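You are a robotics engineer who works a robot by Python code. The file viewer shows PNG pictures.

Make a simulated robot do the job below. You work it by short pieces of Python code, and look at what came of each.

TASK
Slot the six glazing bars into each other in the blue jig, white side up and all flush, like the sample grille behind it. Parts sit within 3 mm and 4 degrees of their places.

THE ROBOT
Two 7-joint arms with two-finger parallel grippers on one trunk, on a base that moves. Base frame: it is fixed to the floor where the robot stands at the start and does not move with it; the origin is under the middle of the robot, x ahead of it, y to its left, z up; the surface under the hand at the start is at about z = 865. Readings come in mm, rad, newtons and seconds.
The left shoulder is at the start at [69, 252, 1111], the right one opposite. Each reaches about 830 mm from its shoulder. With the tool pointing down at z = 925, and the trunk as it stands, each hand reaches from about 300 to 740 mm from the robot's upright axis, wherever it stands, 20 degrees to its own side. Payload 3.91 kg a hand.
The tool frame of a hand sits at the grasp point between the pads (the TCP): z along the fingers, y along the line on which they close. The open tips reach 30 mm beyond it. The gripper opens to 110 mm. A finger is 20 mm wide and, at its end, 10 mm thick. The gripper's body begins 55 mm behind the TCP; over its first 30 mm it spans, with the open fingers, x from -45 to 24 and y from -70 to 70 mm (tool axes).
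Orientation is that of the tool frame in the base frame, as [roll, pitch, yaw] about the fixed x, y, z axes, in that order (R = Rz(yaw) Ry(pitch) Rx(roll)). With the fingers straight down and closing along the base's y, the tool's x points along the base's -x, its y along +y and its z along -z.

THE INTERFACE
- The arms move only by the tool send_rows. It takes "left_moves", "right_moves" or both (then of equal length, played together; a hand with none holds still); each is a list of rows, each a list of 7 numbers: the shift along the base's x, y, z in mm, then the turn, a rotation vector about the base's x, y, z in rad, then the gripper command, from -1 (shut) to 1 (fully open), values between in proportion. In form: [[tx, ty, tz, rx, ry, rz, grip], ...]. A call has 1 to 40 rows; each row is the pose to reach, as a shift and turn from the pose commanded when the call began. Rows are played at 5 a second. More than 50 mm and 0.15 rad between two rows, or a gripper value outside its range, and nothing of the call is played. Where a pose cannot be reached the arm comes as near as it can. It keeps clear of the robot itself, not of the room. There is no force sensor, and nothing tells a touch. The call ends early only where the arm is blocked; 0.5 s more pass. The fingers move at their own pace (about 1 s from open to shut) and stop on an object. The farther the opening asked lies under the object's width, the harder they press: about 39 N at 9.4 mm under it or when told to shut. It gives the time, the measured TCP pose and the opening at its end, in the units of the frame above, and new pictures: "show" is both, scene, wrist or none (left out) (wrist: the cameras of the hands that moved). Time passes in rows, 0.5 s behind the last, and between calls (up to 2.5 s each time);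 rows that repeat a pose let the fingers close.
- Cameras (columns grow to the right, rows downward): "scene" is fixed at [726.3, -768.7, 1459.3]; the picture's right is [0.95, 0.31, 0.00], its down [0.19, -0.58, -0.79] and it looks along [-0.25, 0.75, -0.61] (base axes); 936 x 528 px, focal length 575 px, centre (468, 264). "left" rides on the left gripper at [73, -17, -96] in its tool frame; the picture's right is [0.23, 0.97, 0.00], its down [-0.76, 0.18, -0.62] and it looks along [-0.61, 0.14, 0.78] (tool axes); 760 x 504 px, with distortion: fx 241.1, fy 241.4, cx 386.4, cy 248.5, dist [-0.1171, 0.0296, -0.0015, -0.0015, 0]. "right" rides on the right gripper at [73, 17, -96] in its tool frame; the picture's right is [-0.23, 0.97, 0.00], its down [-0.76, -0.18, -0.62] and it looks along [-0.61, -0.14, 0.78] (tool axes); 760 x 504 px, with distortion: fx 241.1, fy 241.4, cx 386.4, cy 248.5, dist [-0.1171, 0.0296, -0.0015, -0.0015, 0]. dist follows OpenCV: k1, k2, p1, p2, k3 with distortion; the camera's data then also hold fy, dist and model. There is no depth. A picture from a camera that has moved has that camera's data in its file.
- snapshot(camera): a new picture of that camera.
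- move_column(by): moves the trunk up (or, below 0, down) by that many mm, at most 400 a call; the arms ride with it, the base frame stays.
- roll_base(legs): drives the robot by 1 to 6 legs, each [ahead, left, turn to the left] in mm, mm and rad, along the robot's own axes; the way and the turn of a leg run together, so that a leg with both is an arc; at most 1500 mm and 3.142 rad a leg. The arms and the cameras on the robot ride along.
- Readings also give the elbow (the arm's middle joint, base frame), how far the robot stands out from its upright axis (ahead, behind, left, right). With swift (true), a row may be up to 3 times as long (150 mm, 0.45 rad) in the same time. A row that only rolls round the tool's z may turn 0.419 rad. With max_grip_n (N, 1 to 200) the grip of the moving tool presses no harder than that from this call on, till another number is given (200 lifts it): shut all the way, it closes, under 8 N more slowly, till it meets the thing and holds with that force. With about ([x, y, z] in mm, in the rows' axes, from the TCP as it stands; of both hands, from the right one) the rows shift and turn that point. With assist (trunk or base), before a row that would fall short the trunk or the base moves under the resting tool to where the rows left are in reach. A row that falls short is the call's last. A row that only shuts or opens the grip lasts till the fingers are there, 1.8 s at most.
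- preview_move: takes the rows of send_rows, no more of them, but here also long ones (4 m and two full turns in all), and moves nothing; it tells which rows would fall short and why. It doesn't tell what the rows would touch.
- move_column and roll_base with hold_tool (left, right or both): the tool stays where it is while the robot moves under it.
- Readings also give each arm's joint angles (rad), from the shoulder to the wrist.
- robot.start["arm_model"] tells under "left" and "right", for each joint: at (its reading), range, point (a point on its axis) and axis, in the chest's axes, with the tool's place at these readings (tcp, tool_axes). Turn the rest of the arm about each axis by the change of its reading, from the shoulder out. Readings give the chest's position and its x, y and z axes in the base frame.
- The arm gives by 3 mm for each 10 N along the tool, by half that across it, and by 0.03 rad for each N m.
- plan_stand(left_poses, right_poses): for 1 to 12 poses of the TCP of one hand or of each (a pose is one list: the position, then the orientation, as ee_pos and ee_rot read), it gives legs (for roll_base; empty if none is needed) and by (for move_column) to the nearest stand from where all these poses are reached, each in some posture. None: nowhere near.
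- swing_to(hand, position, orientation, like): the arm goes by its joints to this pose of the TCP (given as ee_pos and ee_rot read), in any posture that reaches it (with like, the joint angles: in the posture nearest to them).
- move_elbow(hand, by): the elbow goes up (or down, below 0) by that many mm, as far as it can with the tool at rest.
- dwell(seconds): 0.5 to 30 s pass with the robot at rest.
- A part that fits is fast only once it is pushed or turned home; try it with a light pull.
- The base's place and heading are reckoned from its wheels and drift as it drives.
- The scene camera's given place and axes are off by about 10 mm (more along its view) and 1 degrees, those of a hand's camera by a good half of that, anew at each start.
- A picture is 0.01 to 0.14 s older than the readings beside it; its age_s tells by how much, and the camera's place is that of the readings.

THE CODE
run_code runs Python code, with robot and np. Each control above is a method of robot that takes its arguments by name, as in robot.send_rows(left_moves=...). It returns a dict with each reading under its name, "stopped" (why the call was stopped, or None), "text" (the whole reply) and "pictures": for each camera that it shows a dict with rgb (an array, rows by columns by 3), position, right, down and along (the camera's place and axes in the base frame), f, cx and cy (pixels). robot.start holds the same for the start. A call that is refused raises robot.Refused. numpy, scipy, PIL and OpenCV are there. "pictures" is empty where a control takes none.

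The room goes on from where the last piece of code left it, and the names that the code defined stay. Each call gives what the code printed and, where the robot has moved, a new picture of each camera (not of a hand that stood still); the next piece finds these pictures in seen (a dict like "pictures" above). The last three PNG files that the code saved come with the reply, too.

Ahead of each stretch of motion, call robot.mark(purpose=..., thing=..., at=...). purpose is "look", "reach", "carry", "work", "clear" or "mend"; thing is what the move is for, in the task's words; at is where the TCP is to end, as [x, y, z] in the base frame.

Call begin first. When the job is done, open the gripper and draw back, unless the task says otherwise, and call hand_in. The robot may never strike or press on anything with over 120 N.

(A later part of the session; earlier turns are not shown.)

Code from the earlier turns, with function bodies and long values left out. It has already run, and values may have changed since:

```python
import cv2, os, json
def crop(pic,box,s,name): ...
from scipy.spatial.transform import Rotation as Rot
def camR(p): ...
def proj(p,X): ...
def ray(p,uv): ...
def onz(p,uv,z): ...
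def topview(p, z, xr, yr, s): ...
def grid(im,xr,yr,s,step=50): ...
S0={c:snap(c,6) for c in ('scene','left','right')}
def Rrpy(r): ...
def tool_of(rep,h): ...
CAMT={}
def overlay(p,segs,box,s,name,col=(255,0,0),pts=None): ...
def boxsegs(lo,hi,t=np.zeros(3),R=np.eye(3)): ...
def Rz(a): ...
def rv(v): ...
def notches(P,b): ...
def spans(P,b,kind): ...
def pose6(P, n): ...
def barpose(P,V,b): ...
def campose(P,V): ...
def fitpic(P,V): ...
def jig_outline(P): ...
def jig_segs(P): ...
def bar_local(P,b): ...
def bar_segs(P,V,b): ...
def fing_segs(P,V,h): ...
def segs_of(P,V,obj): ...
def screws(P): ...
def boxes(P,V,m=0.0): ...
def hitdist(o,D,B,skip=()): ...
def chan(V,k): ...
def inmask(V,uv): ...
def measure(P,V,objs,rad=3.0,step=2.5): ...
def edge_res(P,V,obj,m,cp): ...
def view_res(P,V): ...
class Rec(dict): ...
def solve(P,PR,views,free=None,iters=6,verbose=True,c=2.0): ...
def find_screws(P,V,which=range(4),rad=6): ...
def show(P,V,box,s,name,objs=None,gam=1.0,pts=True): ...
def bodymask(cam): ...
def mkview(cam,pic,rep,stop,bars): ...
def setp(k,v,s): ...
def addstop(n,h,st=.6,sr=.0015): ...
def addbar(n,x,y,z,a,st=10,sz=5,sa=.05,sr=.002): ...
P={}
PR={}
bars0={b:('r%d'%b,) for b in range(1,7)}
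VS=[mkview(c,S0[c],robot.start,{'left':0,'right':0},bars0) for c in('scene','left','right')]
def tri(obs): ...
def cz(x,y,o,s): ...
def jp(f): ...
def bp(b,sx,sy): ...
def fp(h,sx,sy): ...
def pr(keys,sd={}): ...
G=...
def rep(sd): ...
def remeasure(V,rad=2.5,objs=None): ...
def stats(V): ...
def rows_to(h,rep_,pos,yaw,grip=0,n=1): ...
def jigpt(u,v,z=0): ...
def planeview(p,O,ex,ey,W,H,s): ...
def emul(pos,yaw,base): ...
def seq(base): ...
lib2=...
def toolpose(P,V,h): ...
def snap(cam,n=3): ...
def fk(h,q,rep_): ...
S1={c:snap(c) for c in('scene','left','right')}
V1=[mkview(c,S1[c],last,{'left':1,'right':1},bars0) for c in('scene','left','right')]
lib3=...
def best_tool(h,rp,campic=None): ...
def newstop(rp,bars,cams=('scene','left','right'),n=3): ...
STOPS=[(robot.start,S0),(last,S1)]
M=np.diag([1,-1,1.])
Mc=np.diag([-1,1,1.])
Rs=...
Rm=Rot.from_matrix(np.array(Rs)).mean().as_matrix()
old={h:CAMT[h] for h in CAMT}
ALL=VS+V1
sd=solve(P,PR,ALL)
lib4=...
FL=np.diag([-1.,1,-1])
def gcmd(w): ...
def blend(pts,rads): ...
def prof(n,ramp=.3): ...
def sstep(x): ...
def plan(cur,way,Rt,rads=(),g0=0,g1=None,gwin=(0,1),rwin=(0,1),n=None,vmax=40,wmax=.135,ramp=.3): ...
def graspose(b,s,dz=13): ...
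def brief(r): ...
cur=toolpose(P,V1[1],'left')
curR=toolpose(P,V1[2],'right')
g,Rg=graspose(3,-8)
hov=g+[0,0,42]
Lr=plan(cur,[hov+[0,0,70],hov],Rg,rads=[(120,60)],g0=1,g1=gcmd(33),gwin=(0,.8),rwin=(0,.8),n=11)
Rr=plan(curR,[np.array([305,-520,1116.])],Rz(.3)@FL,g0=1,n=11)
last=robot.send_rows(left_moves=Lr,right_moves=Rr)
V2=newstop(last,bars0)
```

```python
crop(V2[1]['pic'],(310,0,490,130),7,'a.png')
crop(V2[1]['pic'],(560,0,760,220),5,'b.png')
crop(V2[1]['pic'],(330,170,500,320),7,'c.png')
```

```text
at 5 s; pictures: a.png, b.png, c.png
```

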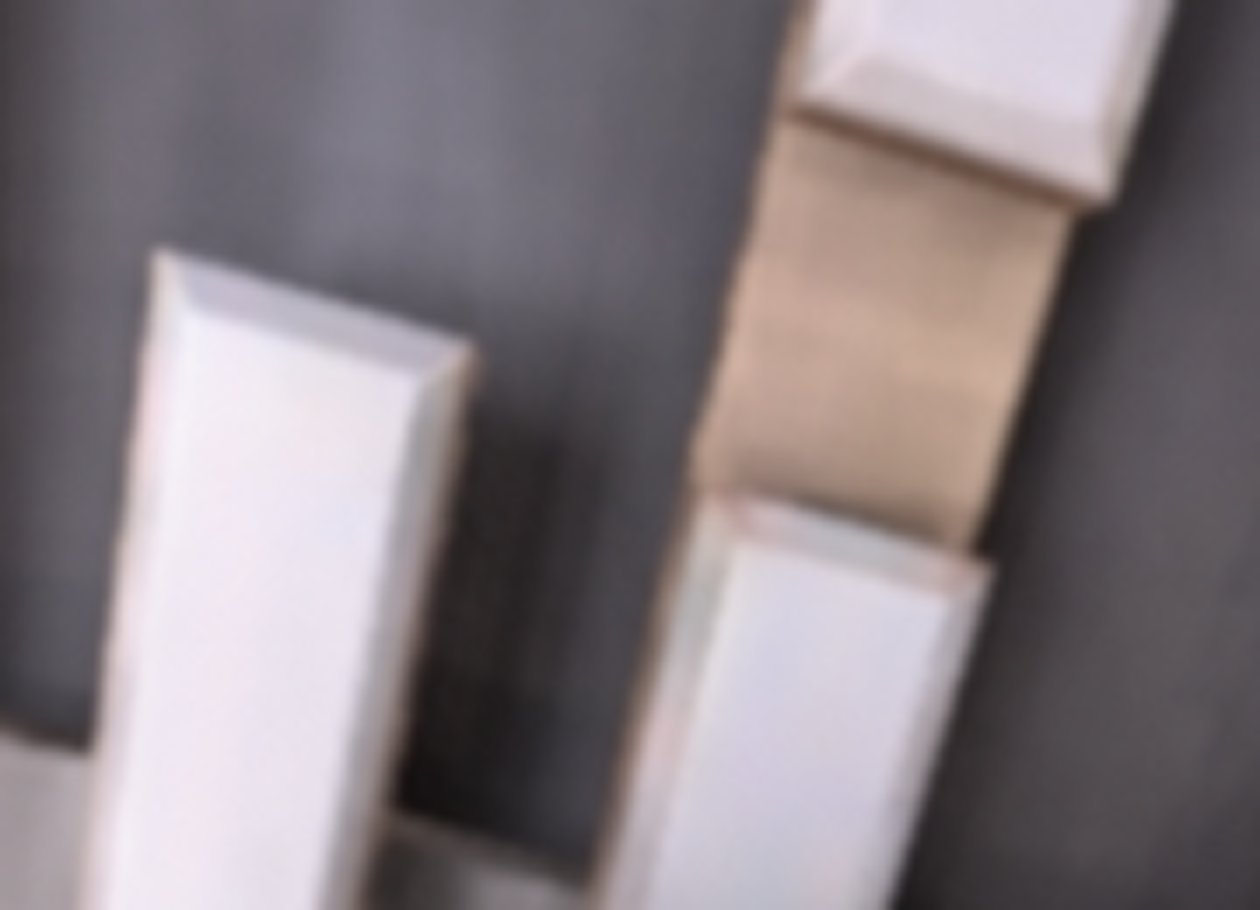

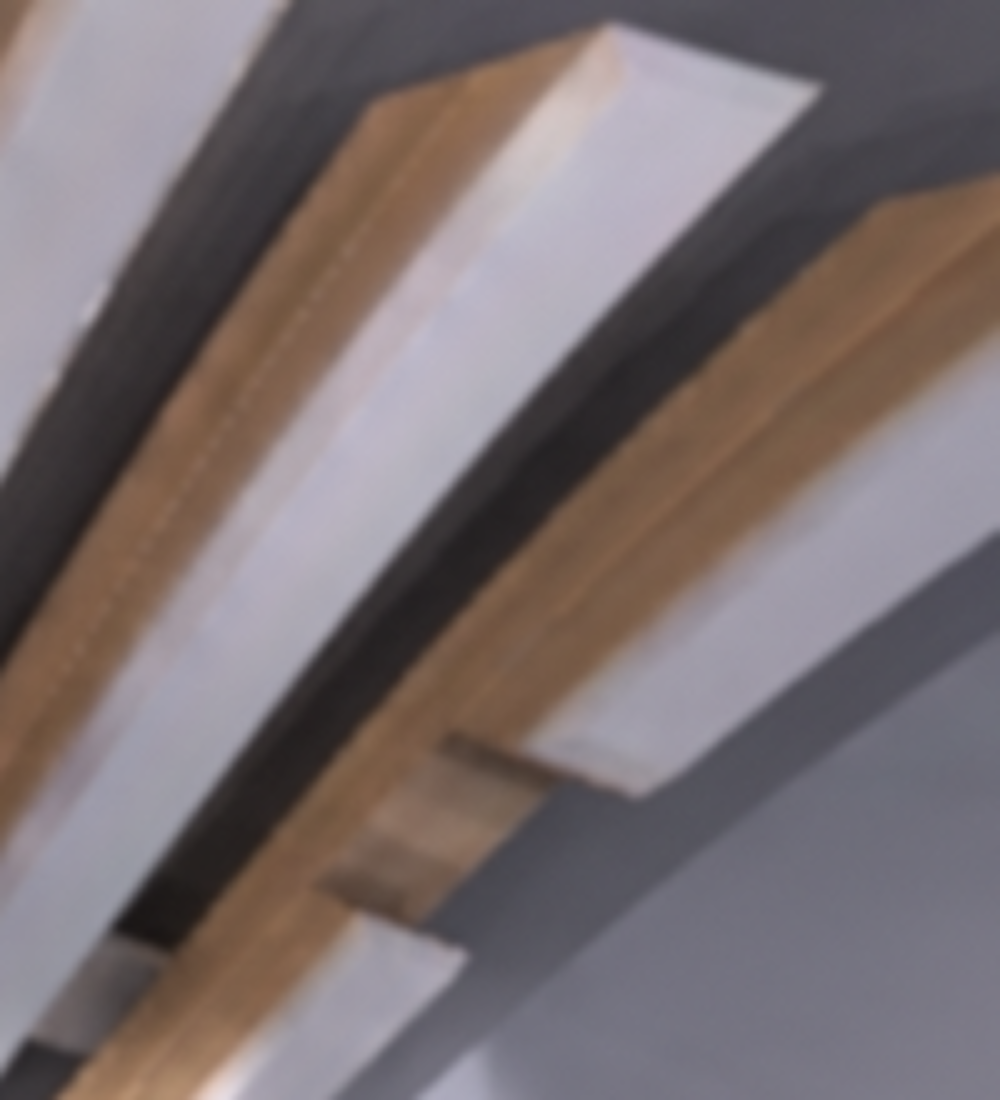

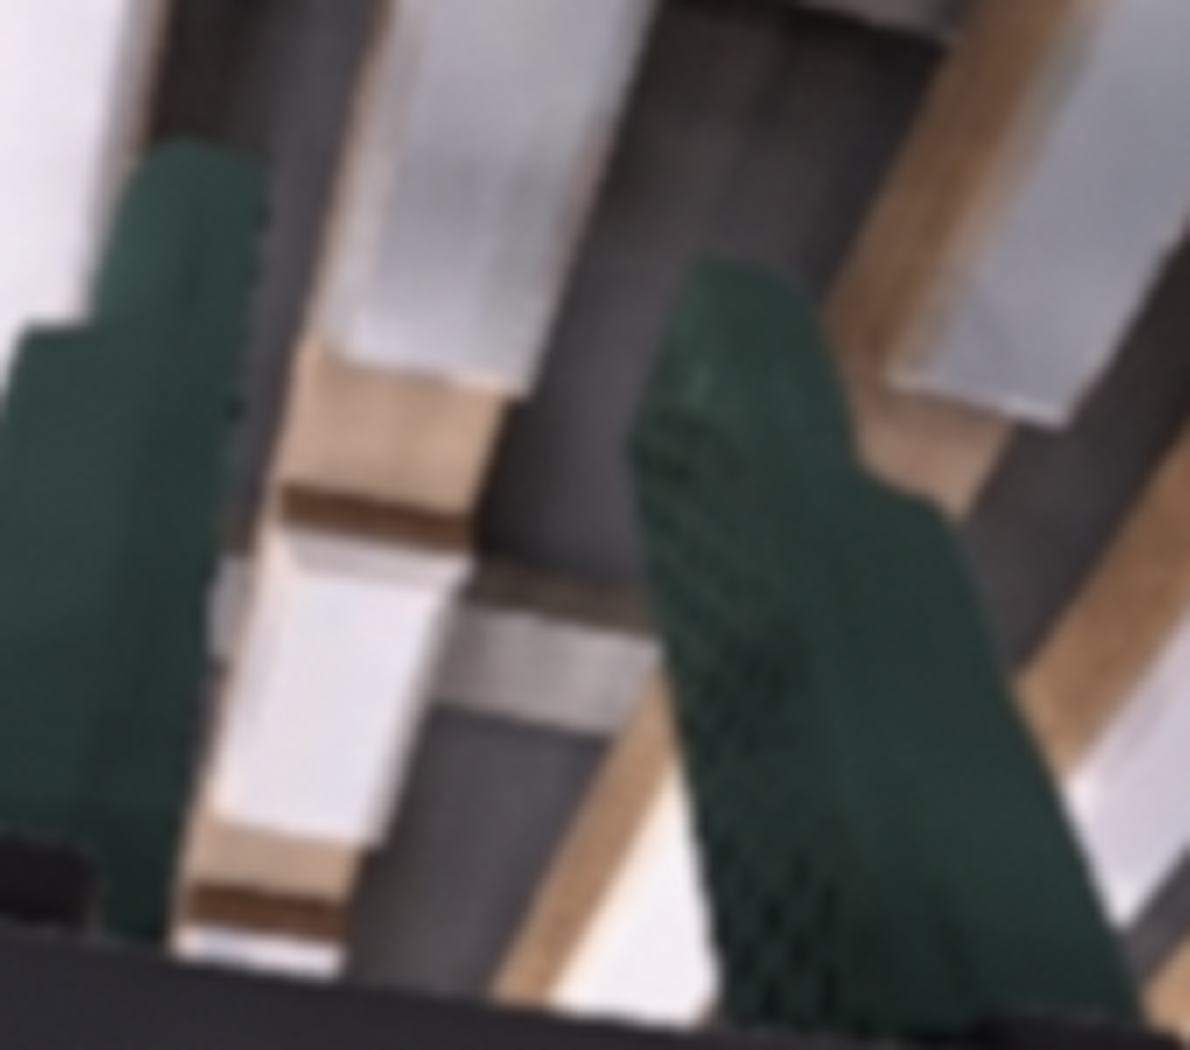

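```python
lib=open('lib.py').read()
lib=lib.replace('''        S+=[[(a,-w,-h),(c,-w,-h)],[(c,w,-h),(a,w,-h)]]
''','''        S+=[[(a,-w,-h),(c,-w,-h)],[(c,w,-h),(a,w,-h)]]
    z=P['ch']; k=P['cw']; w=w-k
    for a,c in spans(P,b,'T'):
        a+=k; c-=k; S+=[[(a,-w,z),(c,-w,z)],[(c,-w,z),(c,w,z)],[(c,w,z),(a,w,z)],[(a,w,z),(a,-w,z)]]
''')
lib=lib.replace('''                if i<nt: ins=inw; ch='min'; kind='wf' if inw@(o-mid)<0 else 'wh'
''','''                slope=inw@(o-mid)/(up@(o-mid))
                if i<nt:
                    ins=inw; ch='min'; kind='wf' if slope<0 else 'wh'
                    if slope>P['cw']/P['ch']: continue
                elif i>=len(S)-nt:
                    ins=inw; ch='min'; kind='wh'
                    if slope<=P['cw']/P['ch']: continue
''')
lib=lib.replace("np.array([a,-w,-h/2]),np.array([c,w,0])","np.array([a,-w,-h+12]),np.array([c,w,0])").replace("np.array([c,w,-h/2])","np.array([c,w,-h+12])")
lib=lib.replace("SIG=dict(jt=.4,jb=.7,jh=.8,f=1.0,wf=.35,wh=.35,wb=.8)","SIG=dict(jt=.4,jb=.7,jh=.9,f=.8,wf=1.0,wh=.4,wb=.7)")
lib=lib.replace("            m['sig']=","            m['sig']=").replace("            if not ok.any(): continue\n            dist=","            if not ok.any(): continue\n            dist=")
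lib=lib.replace("[(0,470),(115,335),(160,262),(200,262),(215,277),(400,305),(600,326),(660,400),(760,460),(760,504),(0,504)]","[(0,470),(115,355),(186,276),(400,305),(600,328),(660,400),(760,460),(760,504),(0,504)]")
open('lib.py','w').write(lib); exec(lib); exec(lib2)
setp('cw',3,.15); setp('ch',3,.5); setp('h',21,.5); G+=['cw','ch']
V2[0]['mask'][:200,440:545]=False
find_screws(P,V2[0],which=(1,2,3)); find_screws(P,V2[2])
ALL=VS+V1+V2
for rad in(3,2.2,2):
    for V in ALL: remeasure(V,rad)
    sd=solve(P,PR,ALL)
rep(sd); pr(['Bx','By','Ba'],sd)
for b in range(1,7): pr(['r%d%s'%(b,k) for k in 'xyzarp'],sd)
pr(['T2l%d'%i for i in range(6)],sd)
for V in V2: stats(V)
show(P,V2[1],(0,0,760,400),1.8,'a.png');
```

```text
fit rms 0.337 n 12777 params 143
fit rms 0.312 n 12792 params 143
fit rms 0.309 n 12821 params 143
jx=488.28(0.35)  jy=-182.03(0.24)  jz=873.85(0.56)  ja=-0.1180(0.0007)  dj=7.15(0.19)  a=134.98(0.08)  b=184.93(0.07)  slS=303.00(0.21)  slL=402.87(0.18)  ws=24.84(0.12)  L1=-90.07(0.07)  L2=25.00(0.07)  L3=95.05(0.07)  S1=135.09(0.09)  S2=55.10(0.07)  S3=-115.07(0.09)  sa=151.88(0.08)  sb=201.89(0.09)  w=21.99(0.09)  h=20.22(0.18)  wn=22.96(0.10)  lenS=300.08(0.19)  lenL=400.26(0.21)  fg=1.09(0.18)  fx=9.63(0.11)  fz=29.61(0.30)  ft=9.50(0.22)  cw=2.95(0.13)  ch=3.14(0.13)
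cscene0=1.60(0.74)  cscene1=-4.39(0.42)  cscene2=7.35(0.74)  cscene3=-0.0045(0.0005)  cscene4=-0.0036(0.0004)  cscene5=0.0064(0.0008)
cleft0=-3.80(0.24)  cleft1=-3.38(0.13)  cleft2=3.45(0.52)  cleft3=0.0061(0.0007)  cleft4=-0.0060(0.0009)  cleft5=0.0038(0.0009)
cright0=6.37(0.24)  cright1=2.75(0.14)  cright2=-1.02(0.51)  cright3=0.0080(0.0006)  cright4=0.0011(0.0008)  cright5=-0.0027(0.0008)
bsjt=-0.39(0.11)  bsjb=0.69(0.13)  bsjh=-0.06(0.11)  bsf=0.00(0.00)  bswf=-0.14(0.12)  bswh=0.16(0.11)  bswb=0.04(0.13)
bljt=-0.28(0.11)  bljb=0.65(0.15)  bljh=-0.00(0.13)  blf=0.07(0.25)  blwf=-0.28(0.08)  blwh=0.30(0.05)  blwb=-0.31(0.09)
brjt=-0.34(0.09)  brjb=0.92(0.12)  brjh=-0.00(0.11)  brf=0.14(0.23)  brwf=-0.18(0.10)  brwh=-0.15(0.08)  brwb=0.13(0.12)
Bx=0.67(0.40)  By=0.59(0.56)  Ba=-0.0013(0.0008)
r1x=549.24(0.36)  r1y=77.71(0.25)  r1z=884.19(0.55)  r1a=-0.1204(0.0009)  r1r=0.0018(0.0019)  r1p=-0.0014(0.0006)
r2x=555.34(0.36)  r2y=127.60(0.26)  r2z=884.03(0.56)  r2a=-0.1189(0.0011)  r2r=0.0004(0.0019)  r2p=-0.0002(0.0009)
r3x=492.75(0.37)  r3y=178.42(0.25)  r3z=883.87(0.55)  r3a=-0.0842(0.0010)  r3r=0.0018(0.0019)  r3p=-0.0024(0.0009)
r4x=567.32(0.39)  r4y=226.90(0.28)  r4z=884.12(0.56)  r4a=-0.1186(0.0011)  r4r=-0.0003(0.0019)  r4p=0.0003(0.0008)
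r5x=572.97(0.42)  r5y=276.54(0.33)  r5z=883.95(0.58)  r5a=-0.1182(0.0015)  r5r=0.0014(0.0019)  r5p=-0.0002(0.0011)
r6x=526.80(0.44)  r6y=338.79(0.32)  r6z=883.53(0.57)  r6a=-0.1306(0.0014)  r6r=-0.0017(0.0019)  r6p=-0.0010(0.0010)
T2l0=0.02(0.29)  T2l1=-0.10(0.24)  T2l2=0.12(0.22)  T2l3=-0.0004(0.0006)  T2l4=0.0000(0.0008)  T2l5=0.0016(0.0006)
scene jig:jb n142 0.01±0.39,jh n164 0.14±0.32,jt n143 -0.03±0.09 | 1:wb n77 0.04±0.39,wf n77 -0.01±0.10,wh n65 0.01±0.12 | 2:wb n3 -0.02±0.21,wf n44 -0.00±0.07,wh n30 -0.02±0.08 | 3:wf n11 -0.11±0.07,wh n8 -0.01±0.08 | 4:wb n18 -0.01±0.07,wf n44 -0.02±0.08,wh n43 0.02±0.09 | 5:wf n46 -0.14±0.12,wh n46 -0.04±0.09 | 6:wf n23 0.16±0.11,wh n21 0.05±0.15
left jig:jb n65 -0.19±0.41,jh n121 -0.57±0.53,jt n72 -0.15±0.26 | 1:wb n95 -0.34±0.27,wf n104 0.40±0.25,wh n101 0.17±0.57 | 2:wf n56 0.05±0.33,wh n104 -0.11±0.28 | 3:wf n101 -0.46±0.51,wh n115 -0.31±0.45 | 4:wb n85 0.00±0.36,wf n105 -0.01±0.25,wh n110 0.03±0.23 | 5:wb n99 0.08±0.22,wf n134 -0.56±0.21,wh n156 0.00±0.18 | 6:wb n123 -0.02±0.27,wf n135 0.29±0.39,wh n97 0.12±0.09 | left:f n44 0.05±0.39
right jig:jb n53 -0.21±0.26,jh n105 0.08±0.42,jt n56 -0.23±0.23 | 1:wb n45 -0.19±0.37,wf n63 0.01±0.10,wh n61 -0.08±0.09 | 2:wf n53 -0.26±0.13,wh n52 0.03±0.24 | 3:wb n7 -0.20±0.05,wf n43 -0.39±0.14,wh n32 -0.22±0.11 | 4:wb n3 -0.31±0.05,wf n52 -0.05±0.69,wh n43 0.14±0.06 | 5:wf n40 -0.45±0.18,wh n39 -0.08±0.18 | 6:wf n18 0.19±0.21,wh n15 0.13±0.26 | right:f n79 0.05±0.31
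at 5 s; pictures: a.png
```

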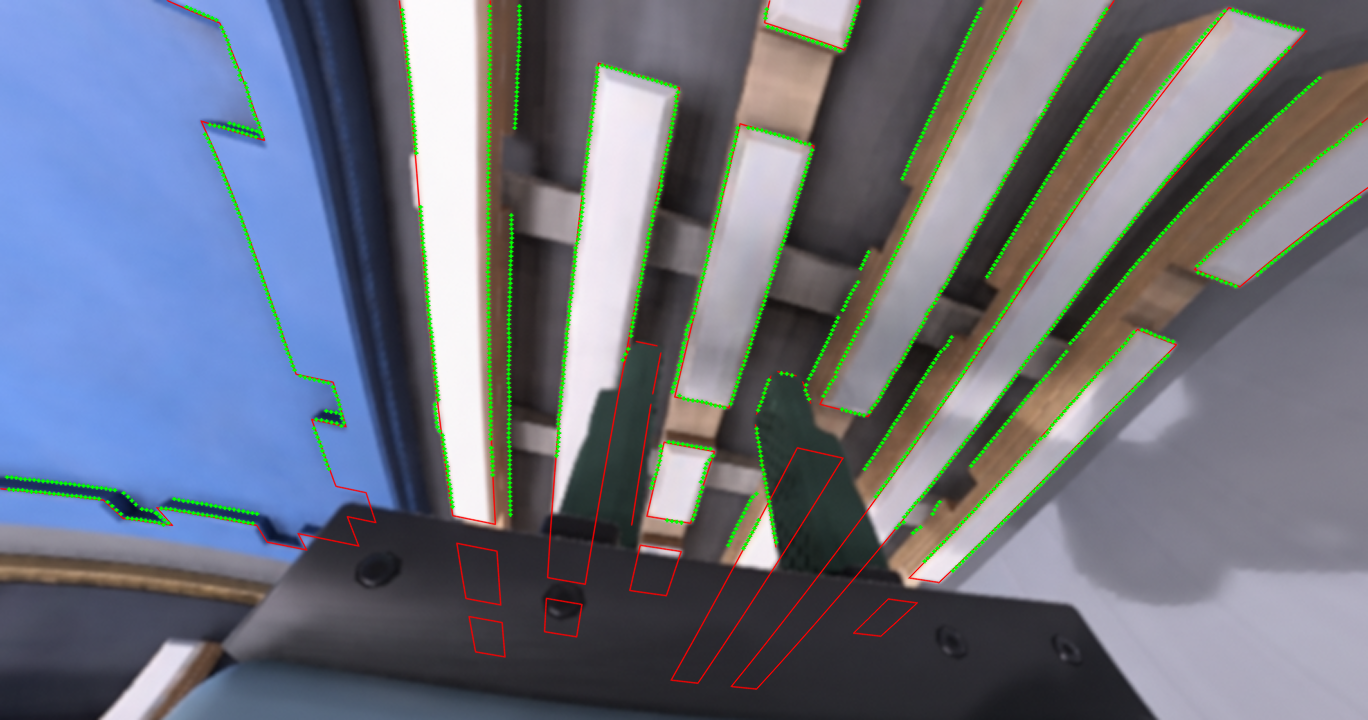

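```python
lib5=r'''
LOG=[]
def send(rows,**kw):
    global last,CUR
    t,R=CUR; rr=np.array(rows[-1]); tgt=(t+rr[:3],rv(rr[3:6])@R)
    last=robot.send_rows(left_moves=rows,**kw); brief(last); CUR=best_tool('left',last)
    e=np.r_[CUR[0]-tgt[0],Rot.from_matrix(CUR[1]@tgt[1].T).as_rotvec()*1000]; print('   off target',e.round(2)); LOG.append((tgt,CUR,last)); return last
def slotpose(b):
    u,v,a={3:(0,P['S3'],0),6:(0,P['S1'],0),2:(0,P['S2'],0),1:(P['L2'],0,np.pi/2),5:(P['L3'],0,np.pi/2),4:(P['L1'],0,-np.pi/2)}[b]
    t,R=pose6(P,'j'); return t+R@np.array([u,v,-P['dj']+P['h']]),R@Rz(a)
def tool_for(b,t,R):
    th,Rh=pose6(P,'h%d'%b); Rt=R@Rh.T; return t-Rt@th,Rt@FL
def init_held(b):
    t,R=pose6(P,'r%d'%b); tt,Rt=CUR; Rt=Rt@FL; th=Rt.T@(t-tt); w=Rot.from_matrix(Rt.T@Rz(P['r%da'%b])).as_rotvec()
    print('   bar in hand before closing',th.round(2),w.round(4)); n='h%d'%b
    for k,v,s in(('x',th[0],.8),('y',0,.6),('z',th[2],.7),('a',0,.006),('r',0,.006),('p',w[1],.006)): setp(n+k,v,s)
def injig(t,R):
    tj,Rj=pose6(P,'j'); return Rj.T@(t-tj),Rj.T@R
def baroff(b,t,R):
    t0,R0=slotpose(b); Rj=pose6(P,'j')[1]; return np.r_[Rj.T@(t-t0),Rj.T@Rot.from_matrix(R@R0.T).as_rotvec()*1000]
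'''
exec(lib5); open('lib5.py','w').write(lib5)
CUR=toolpose(P,V2[1],'left')
g,Rg=graspose(3,-8)
rows=plan(CUR,[g],Rg,g0=gcmd(33),n=4,ramp=.45)
a=np.array(rows); f=np.clip(a[:,2]/a[-1,2]*2.5,0,1); a[:,0]=a[-1,0]*f; a[:,1]=a[-1,1]*f; rows=a.tolist()
rows.append(rows[-1][:6]+[-1])
robot.mark(purpose='reach',thing='glazing bar with three notches on top',at=g.round(1).tolist())
send(rows); init_held(3)
if 17<last['left_gripper_width']<24:
    ts,Rs_=slotpose(3); tp,Rp=tool_for(3,ts,Rs_); hv=tp+[0,0,14]; z=CUR[0][2]+62
    rows=plan(CUR,[np.r_[CUR[0][:2],z],np.r_[hv[:2],z],hv],Rp,rads=[(32,90),(110,32)],g0=-1,rwin=(.15,.8),vmax=45,ramp=.28)
    print(np.array(rows)[:,:3].round(0).tolist())
    robot.mark(purpose='carry',thing='glazing bar into the right-hand short slot of the jig',at=tp.round(1).tolist())
    send(rows)
    bars=dict(bars0); bars[3]=('h3','left')
    V3=newstop(last,bars)
    show(P,V3[1],(0,0,760,400),1.8,'a.png'); show(P,V3[0],(240,200,610,500),3.5,'b.png');
```

```text
stopped None t 6.6 L [483.9, 180.2, 898.2] [3.135, 0.004, 3.059] gw 21.5 q [2.046, 1.11, -1.606, 1.744, 1.543, -1.513, 0.552] elb [218.5, 338.6, 1107.6] chest [25.9, -199.5, 1122.3]
   off target [-1.06  1.18  1.56  5.44 -4.39  1.57]
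   bar in hand before closing [  9.1   -1.19 -14.59] [-0.006  0.004 -0.002]
[[0.0, 0.0, 3.0], [0.0, 0.0, 18.0], [-0.0, -5.0, 43.0], [-1.0, -39.0, 58.0], [-3.0, -80.0, 62.0], [-5.0, -123.0, 62.0], [-6.0, -166.0, 62.0], [-8.0, -208.0, 62.0], [-10.0, -251.0, 62.0], [-11.0, -293.0, 62.0], [-13.0, -336.0, 62.0], [-14.0, -379.0, 62.0], [-16.0, -421.0, 59.0], [-17.0, -456.0, 51.0], [-18.0, -475.0, 34.0], [-18.0, -475.0, 20.0], [-18.0, -475.0, 17.0]]
stopped None t 10.3 L [465.9, -296.7, 916.1] [-3.137, 0.002, 3.026] gw 21.5 q [2.084, -0.07, -1.618, 1.292, 1.597, -1.522, 1.244] elb [372.4, -0.3, 1116.8] chest [24.6, -199.6, 1124.6]
   off target [ 0.12 -1.07  0.57 -4.73  2.3   1.96]
at 10 s; pictures: scene, left, a.png, b.png
```

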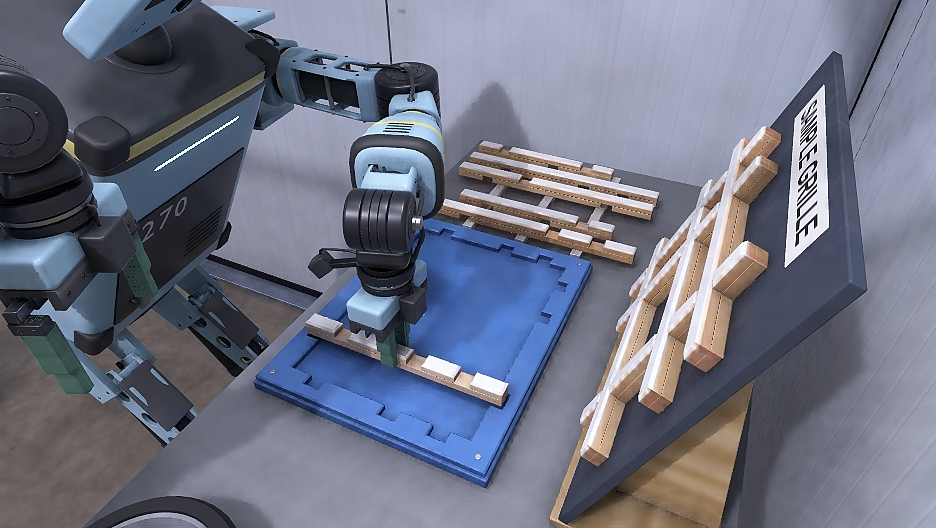

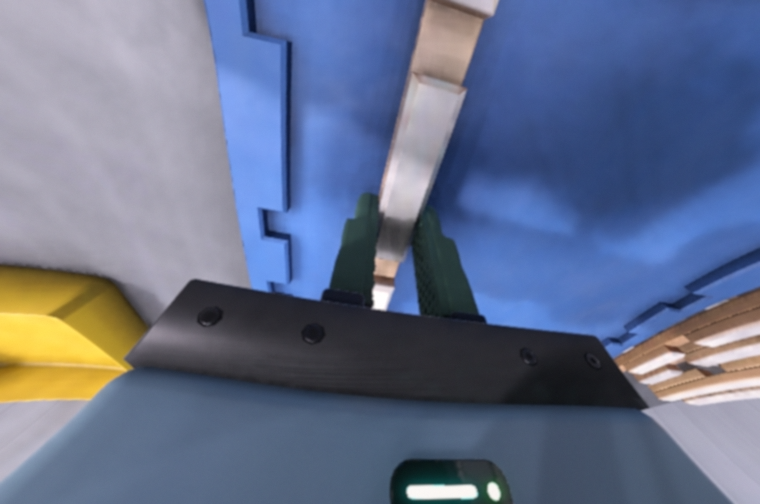

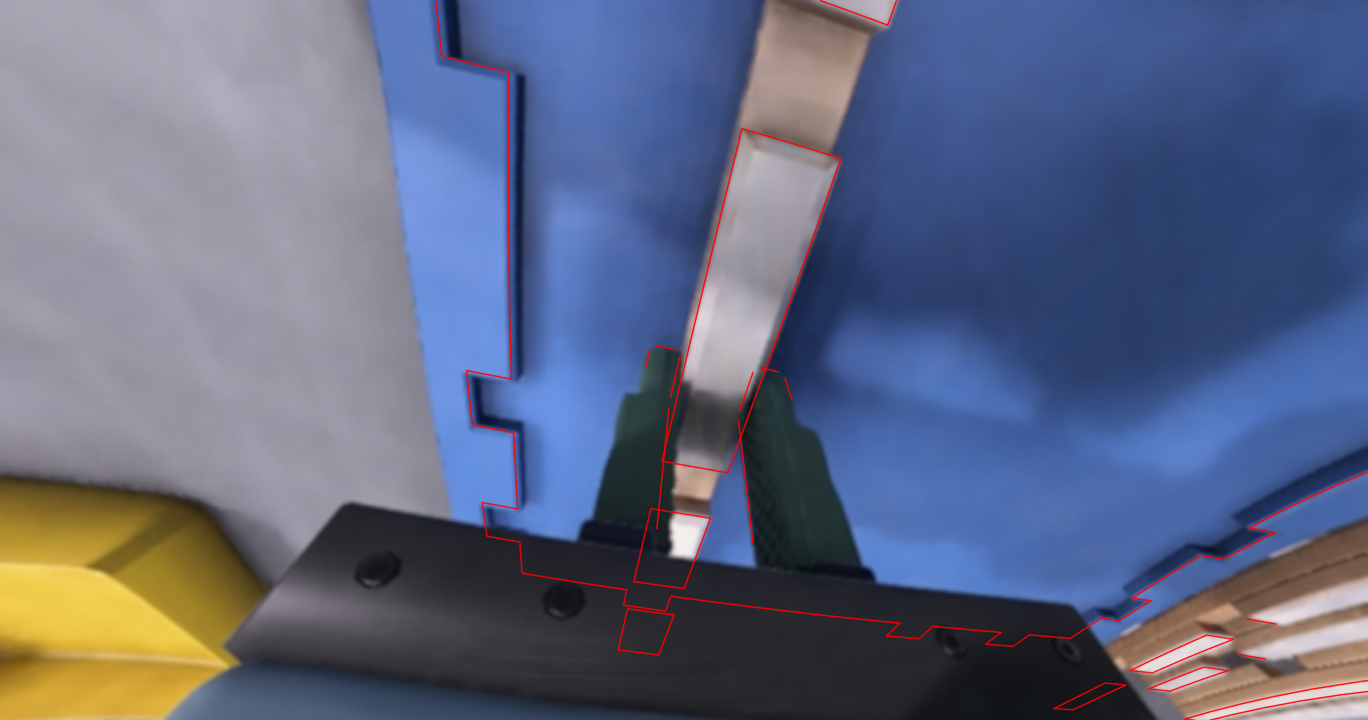

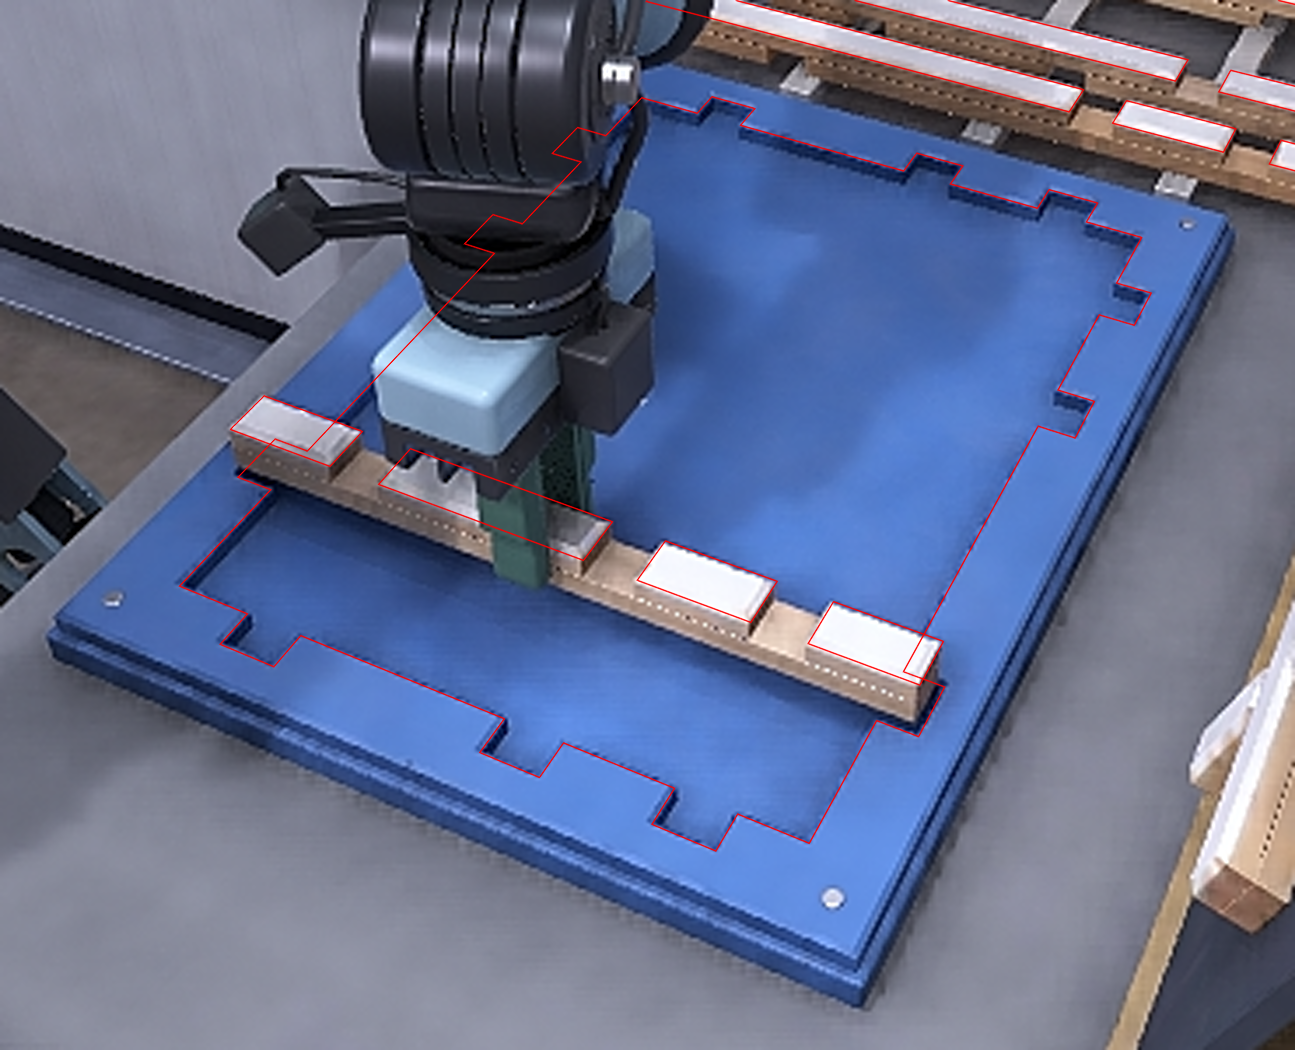

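```python
lib6=r'''
def armmask(V,rp):
    p=fitpic(P,V); H,W=V['mask'].shape; m=V['mask'].astype(np.uint8)
    C=np.array(rp['chest axes']).T; c=np.array(rp['chest position'])
    for h,sy in(('left',252),('right',-252)):
        if h==V['cam']: continue
        t,R=V['tool'][h]; w=t-R[:,2]*190; e=np.array(rp[h+'_elbow']); s=c+C@[20,sy,0]
        for a,b,r in((s,e,75),(e,w,72),(w,t-R[:,2]*110,55),(t+R@[60,0,-125],t+R@[85,-sy/15,-115],32)):
            for X in np.linspace(a,b,14):
                z=(X-p['position'])@p['along']
                if z>.45*np.linalg.norm(X-p['position']) and z>120: cv2.circle(m,tuple(int(x) for x in proj(p,X)),int(r*p['f']/z*1.05),0,-1)
    V['mask']=m>0
def prep(vv,rp):
    for V in vv:
        armmask(V,rp); find_screws(P,V,rad=5)
        if V['cam']=='scene': V['scr'].pop(0,None)
def srcs(rp,pics):
    t,R=tool_of(rp,'left'); tf,Rf=fk('left',rp['left_joint angles'],rp); R3=camR(pics['left']).T@CAMT['left'][1]; t3=pics['left']['position']-R3@CAMT['left'][0]
    print('  fk-ee',(tf-t).round(1),(Rot.from_matrix(Rf@R.T).as_rotvec()*1e3).round(1),' cam-ee',(t3-t).round(1),(Rot.from_matrix(R3@R.T).as_rotvec()*1e3).round(1))
'''
exec(lib6); open('lib6.py','w').write(lib6)
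for s in STOPS: srcs(*s)
prep(V3,last)
ALL=VS+V1+V2+V3
own=lambda k:k.startswith('T%d'%(len(STOPS)-1)) or k.startswith('h3')
for rad in(4,3):
    for V in V3: remeasure(V,rad)
    sd=solve(P,PR,V3,free={k for k in P if own(k)})
for rad in(2.2,2):
    for V in V3: remeasure(V,rad)
    sd=solve(P,PR,ALL)
rep(sd); pr(['h3'+k for k in 'xyzarp'],sd); pr(['T3l%d'%i for i in range(6)],sd)
for V in V3: stats(V)
print('offset',baroff(3,*barpose(P,V3[1],3)).round(2))
show(P,V3[1],(180,0,580,330),3,'a.png',objs=['jig',3]); show(P,V3[0],(280,290,530,430),5.5,'b.png',objs=['jig',3]);show(P,V3[2],(410,130,730,310),4,'c.png',objs=['jig',3]);
```

```text
fk-ee [-0.5 -0.   0.2] [0.4 0.6 0.8]  cam-ee [ 0.6  0.5 -0. ] [-1.6  0.   1.7]
  fk-ee [-0.3  0.7  0. ] [1.8 0.7 1.3]  cam-ee [-0.8  0.5 -1.6] [0.6 0.3 2.1]
  fk-ee [-0.3 -0.3 -0.5] [ 1.1  0.9 -0.1]  cam-ee [ 0.2 -1.3 -0.8] [ 1.6 -1.   0.1]
  fk-ee [-0.3  0.9 -0.1] [-1.2 -0.4 -1.2]  cam-ee [0.8 0.4 0. ] [-3.4 -1.2 -0.6]
fit rms 0.449 n 2652 params 18
fit rms 0.351 n 2641 params 18
fit rms 0.309 n 15458 params 161
fit rms 0.309 n 15453 params 161
jx=488.52(0.27)  jy=-181.58(0.19)  jz=873.64(0.43)  ja=-0.1175(0.0006)  dj=7.35(0.15)  a=134.95(0.07)  b=184.90(0.07)  slS=302.93(0.20)  slL=402.90(0.16)  ws=24.64(0.12)  L1=-90.04(0.06)  L2=24.97(0.06)  L3=95.05(0.07)  S1=135.14(0.08)  S2=55.11(0.07)  S3=-115.08(0.09)  sa=151.88(0.08)  sb=201.90(0.09)  w=22.07(0.08)  h=19.82(0.16)  wn=22.76(0.08)  lenS=300.13(0.18)  lenL=400.28(0.21)  fg=1.12(0.15)  fx=9.64(0.11)  fz=29.67(0.28)  ft=9.48(0.21)  cw=3.00(0.11)  ch=3.27(0.11)
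cscene0=2.21(0.58)  cscene1=-3.98(0.35)  cscene2=7.14(0.61)  cscene3=-0.0042(0.0004)  cscene4=-0.0036(0.0004)  cscene5=0.0070(0.0007)
cleft0=-3.81(0.19)  cleft1=-3.55(0.11)  cleft2=3.48(0.40)  cleft3=0.0050(0.0006)  cleft4=-0.0057(0.0007)  cleft5=0.0032(0.0007)
cright0=6.39(0.19)  cright1=2.73(0.12)  cright2=-0.94(0.40)  cright3=0.0078(0.0006)  cright4=0.0009(0.0007)  cright5=-0.0029(0.0007)
bsjt=-0.31(0.10)  bsjb=0.52(0.11)  bsjh=-0.06(0.10)  bsf=0.00(0.00)  bswf=-0.11(0.10)  bswh=0.20(0.09)  bswb=-0.09(0.12)
bljt=-0.37(0.10)  bljb=0.56(0.13)  bljh=-0.20(0.12)  blf=0.03(0.24)  blwf=-0.29(0.07)  blwh=0.34(0.05)  blwb=-0.39(0.09)
brjt=-0.28(0.08)  brjb=0.74(0.10)  brjh=0.06(0.09)  brf=0.11(0.23)  brwf=-0.11(0.09)  brwh=-0.15(0.07)  brwb=-0.04(0.11)
h3x=9.23(0.19)  h3y=0.09(0.10)  h3z=-14.31(0.40)  h3a=-0.0028(0.0013)  h3r=0.0004(0.0056)  h3p=0.0017(0.0019)
T3l0=-0.33(0.23)  T3l1=-0.93(0.19)  T3l2=0.27(0.21)  T3l3=0.0006(0.0006)  T3l4=0.0004(0.0007)  T3l5=-0.0005(0.0006)
scene jig:jb n72 0.03±0.42,jh n145 0.13±0.32,jt n71 -0.01±0.09 | 1:wb n67 0.01±0.50,wf n67 -0.02±0.10,wh n63 0.02±0.14 | 2:wb n3 -0.06±0.21,wf n56 -0.01±0.07,wh n53 0.05±0.10 | 3:wb n61 0.03±0.06,wf n48 -0.03±0.12,wh n43 -0.04±0.16 | 4:wb n65 -0.03±0.31,wf n74 -0.04±0.12,wh n71 0.00±0.10 | 5:wf n77 -0.16±0.12,wh n75 -0.05±0.09 | 6:wf n45 0.15±0.10,wh n42 0.03±0.14
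left jig:jb n176 -0.09±0.31,jh n21 -0.91±0.48,jt n177 -0.09±0.24 | 1:wb n47 0.91±0.47,wf n46 -0.04±0.31,wh n37 0.02±1.21 | 2:wf n42 -0.12±0.17,wh n34 -0.07±0.17 | 3:wf n68 -0.14±0.30,wh n88 -0.10±0.20 | 4:wb n5 0.19±0.71,wf n40 -0.00±0.12,wh n15 0.17±0.07 | 5:wf n29 -0.15±0.14,wh n25 -0.01±0.07 | left:f n28 -0.12±0.28
right jig:jb n42 -0.16±0.25,jh n91 0.05±0.41,jt n45 -0.08±0.19 | 1:wb n37 -0.21±0.34,wf n51 0.12±0.08,wh n48 -0.13±0.15 | 2:wf n35 -0.19±0.12,wh n31 -0.11±0.38 | 3:wb n14 -0.25±0.16,wf n16 -0.07±0.10,wh n15 -0.02±0.12 | 4:wb n24 -0.20±0.84,wf n13 0.07±0.37,wh n10 -0.00±0.08 | 5:wf n4 -0.41±0.06 | right:f n72 0.04±0.45
offset [ 0.2  -2.36 15.95 -5.15 -0.64 -1.82]
at 10 s; pictures: a.png, b.png, c.png
```

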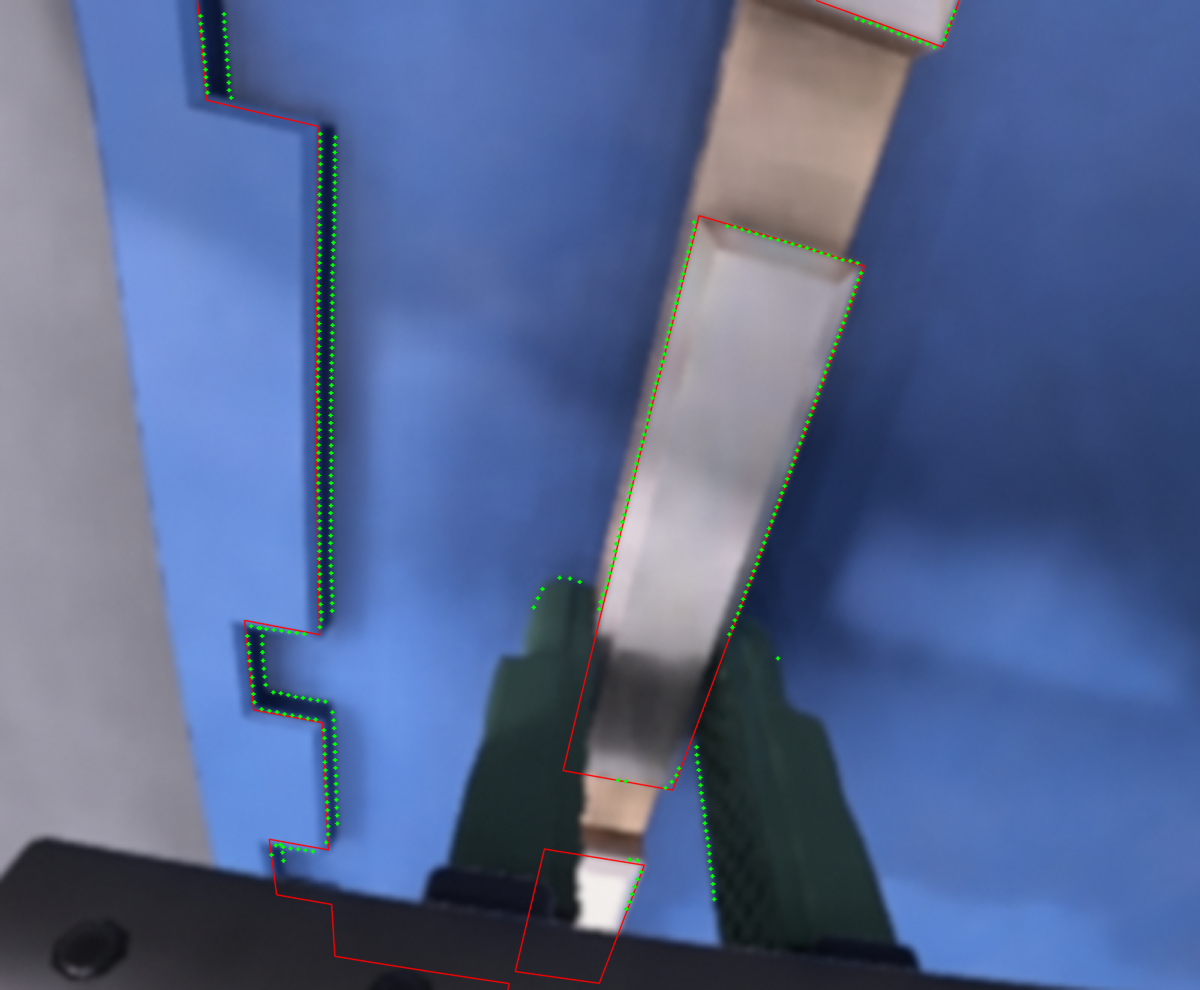

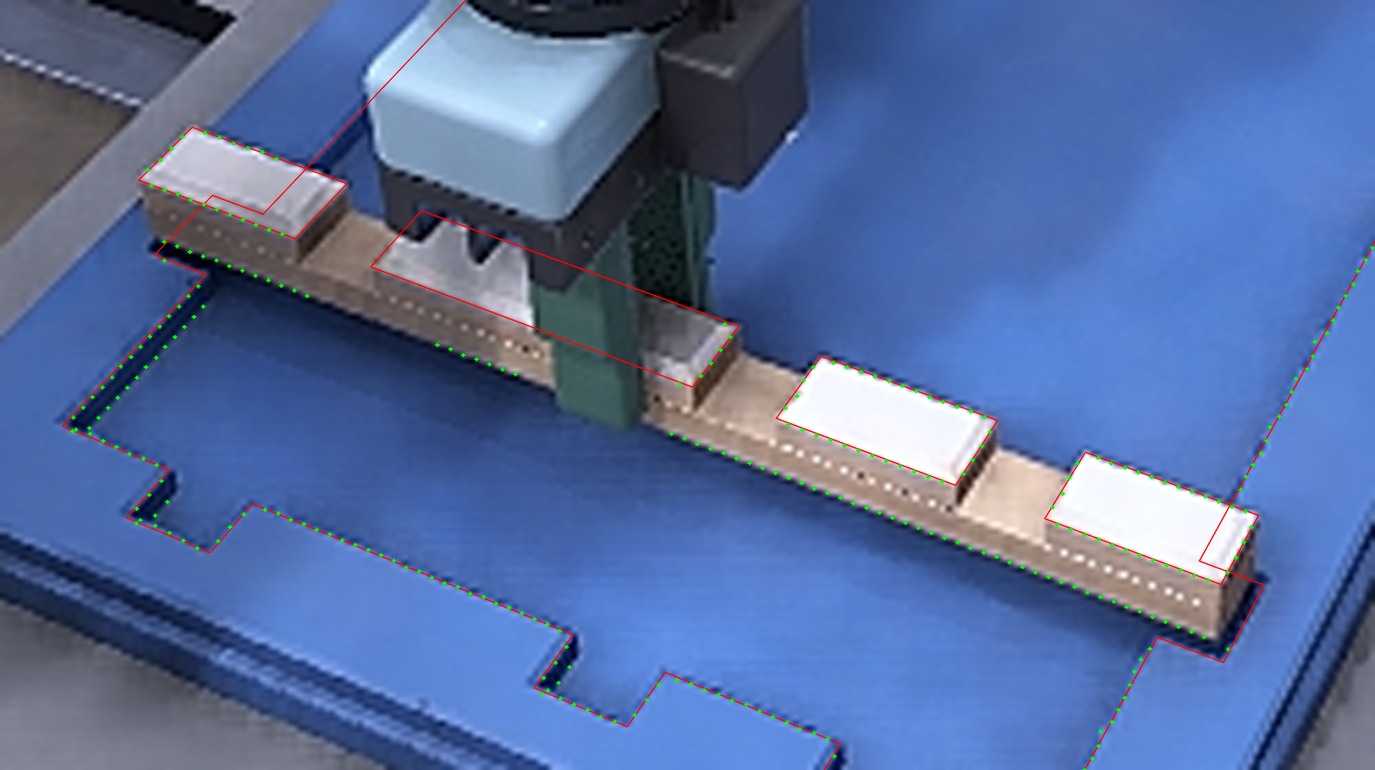

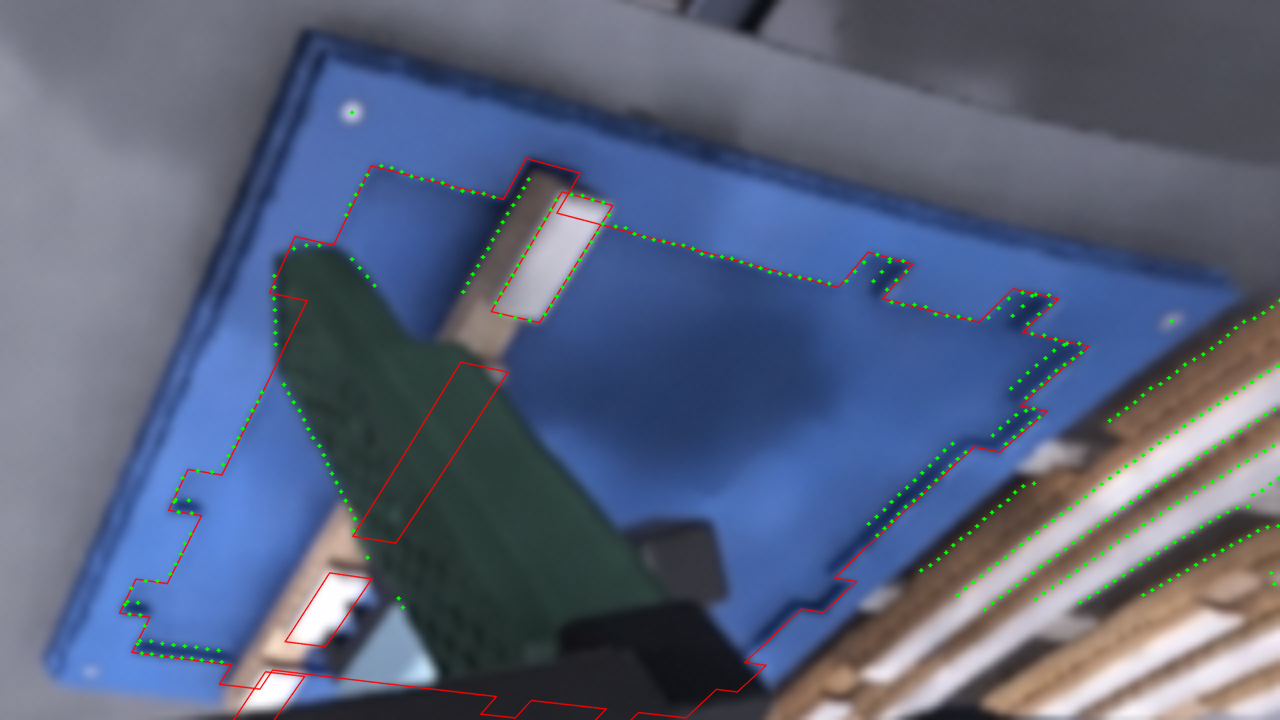

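```python
def descend(cur,tp,Rp,n=5,g=-1,early=.35):
    t,R=cur; d=tp-t; w=Rot.from_matrix(Rp@R.T).as_rotvec(); s=prof(n,.45); f=np.clip(np.arange(1,n+1)/n/early,0,1)
    return np.round(np.c_[f*d[0],f*d[1],s*d[2],f[:,None]*w,np.full(n,g)],5).tolist()
CUR=toolpose(P,V3[1],'left')
ts,Rs_=slotpose(3); tp,Rp=tool_for(3,ts,Rs_)
w=Rot.from_matrix(Rp@CUR[1].T).as_rotvec(); print(tp-CUR[0],w)
rows=descend(CUR,tp+[0,0,-1.2],Rp,n=6); print(np.array(rows))
robot.mark(purpose='carry',thing='glazing bar into the right-hand short slot of the jig',at=tp.round(1).tolist())
send(rows)
def refit(vv,keys,extra=(),full=False,rads=(4,3,2.2,2)):
    k=vv[0]['stop']['left']; fr={q for q in P if q.startswith('T%dl'%k) or q.startswith('T%dr'%k) or any(q[:-1]==x for x in keys)}
    for rad in rads:
        for V in vv: remeasure(V,rad)
        sd=solve(P,PR,list(vv)+list(extra),free=fr,verbose=rad==rads[-1])
    return sd
def copypose(a,b,sig):
    for k,s in zip('xyzarp',sig): setp(b+k,P[a+k],s)
copypose('h3','g3',(.3,.2,.5,.002,.003,.004)); bars[3]=('g3','left')
V4=newstop(last,bars); prep(V4,last)
sd=refit(V4,['g3']); pr(['g3'+k for k in 'xyzarp'],sd); pr(['T4l%d'%i for i in range(6)],sd)
print('offset',baroff(3,*barpose(P,V4[1],3)).round(2))
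show(P,V4[1],(180,0,580,330),3,'a.png',objs=['jig',3]); show(P,V4[0],(280,290,530,430),5.5,'b.png',objs=[],pts=False);
```

```text
[  0.078   2.274 -15.949] [0.005 0.    0.002]
[[  0.037   1.083  -0.82    0.002   0.      0.001  -1.   ]
 [  0.075   2.166  -3.984   0.005   0.      0.002  -1.   ]
 [  0.078   2.274  -8.61    0.005   0.      0.002  -1.   ]
 [  0.078   2.274 -13.228   0.005   0.      0.002  -1.   ]
 [  0.078   2.274 -16.358   0.005   0.      0.002  -1.   ]
 [  0.078   2.274 -17.149   0.005   0.      0.002  -1.   ]]
stopped None t 11.6 L [467.3, -293.3, 902.2] [3.138, 0.005, 3.026] gw 21.5 q [2.059, -0.072, -1.634, 1.288, 1.574, -1.51, 1.243] elb [373.6, -3.2, 1108.0] chest [24.3, -199.7, 1124.3]
   off target [ 0.8   1.11  2.2   3.5  -3.25 -1.33]
fit rms 0.306 n 2519 params 18
g3x=9.24(0.04)  g3y=0.07(0.07)  g3z=-14.28(0.14)  g3a=-0.0028(0.0009)  g3r=0.0011(0.0029)  g3p=0.0026(0.0016)
T4l0=-0.42(0.09)  T4l1=-0.86(0.06)  T4l2=0.52(0.07)  T4l3=0.0006(0.0003)  T4l4=0.0004(0.0005)  T4l5=-0.0003(0.0003)
offset [ 0.62  0.18  1.55  4.46 -2.31 -1.41]
at 12 s; pictures: scene, left, a.png, b.png
```

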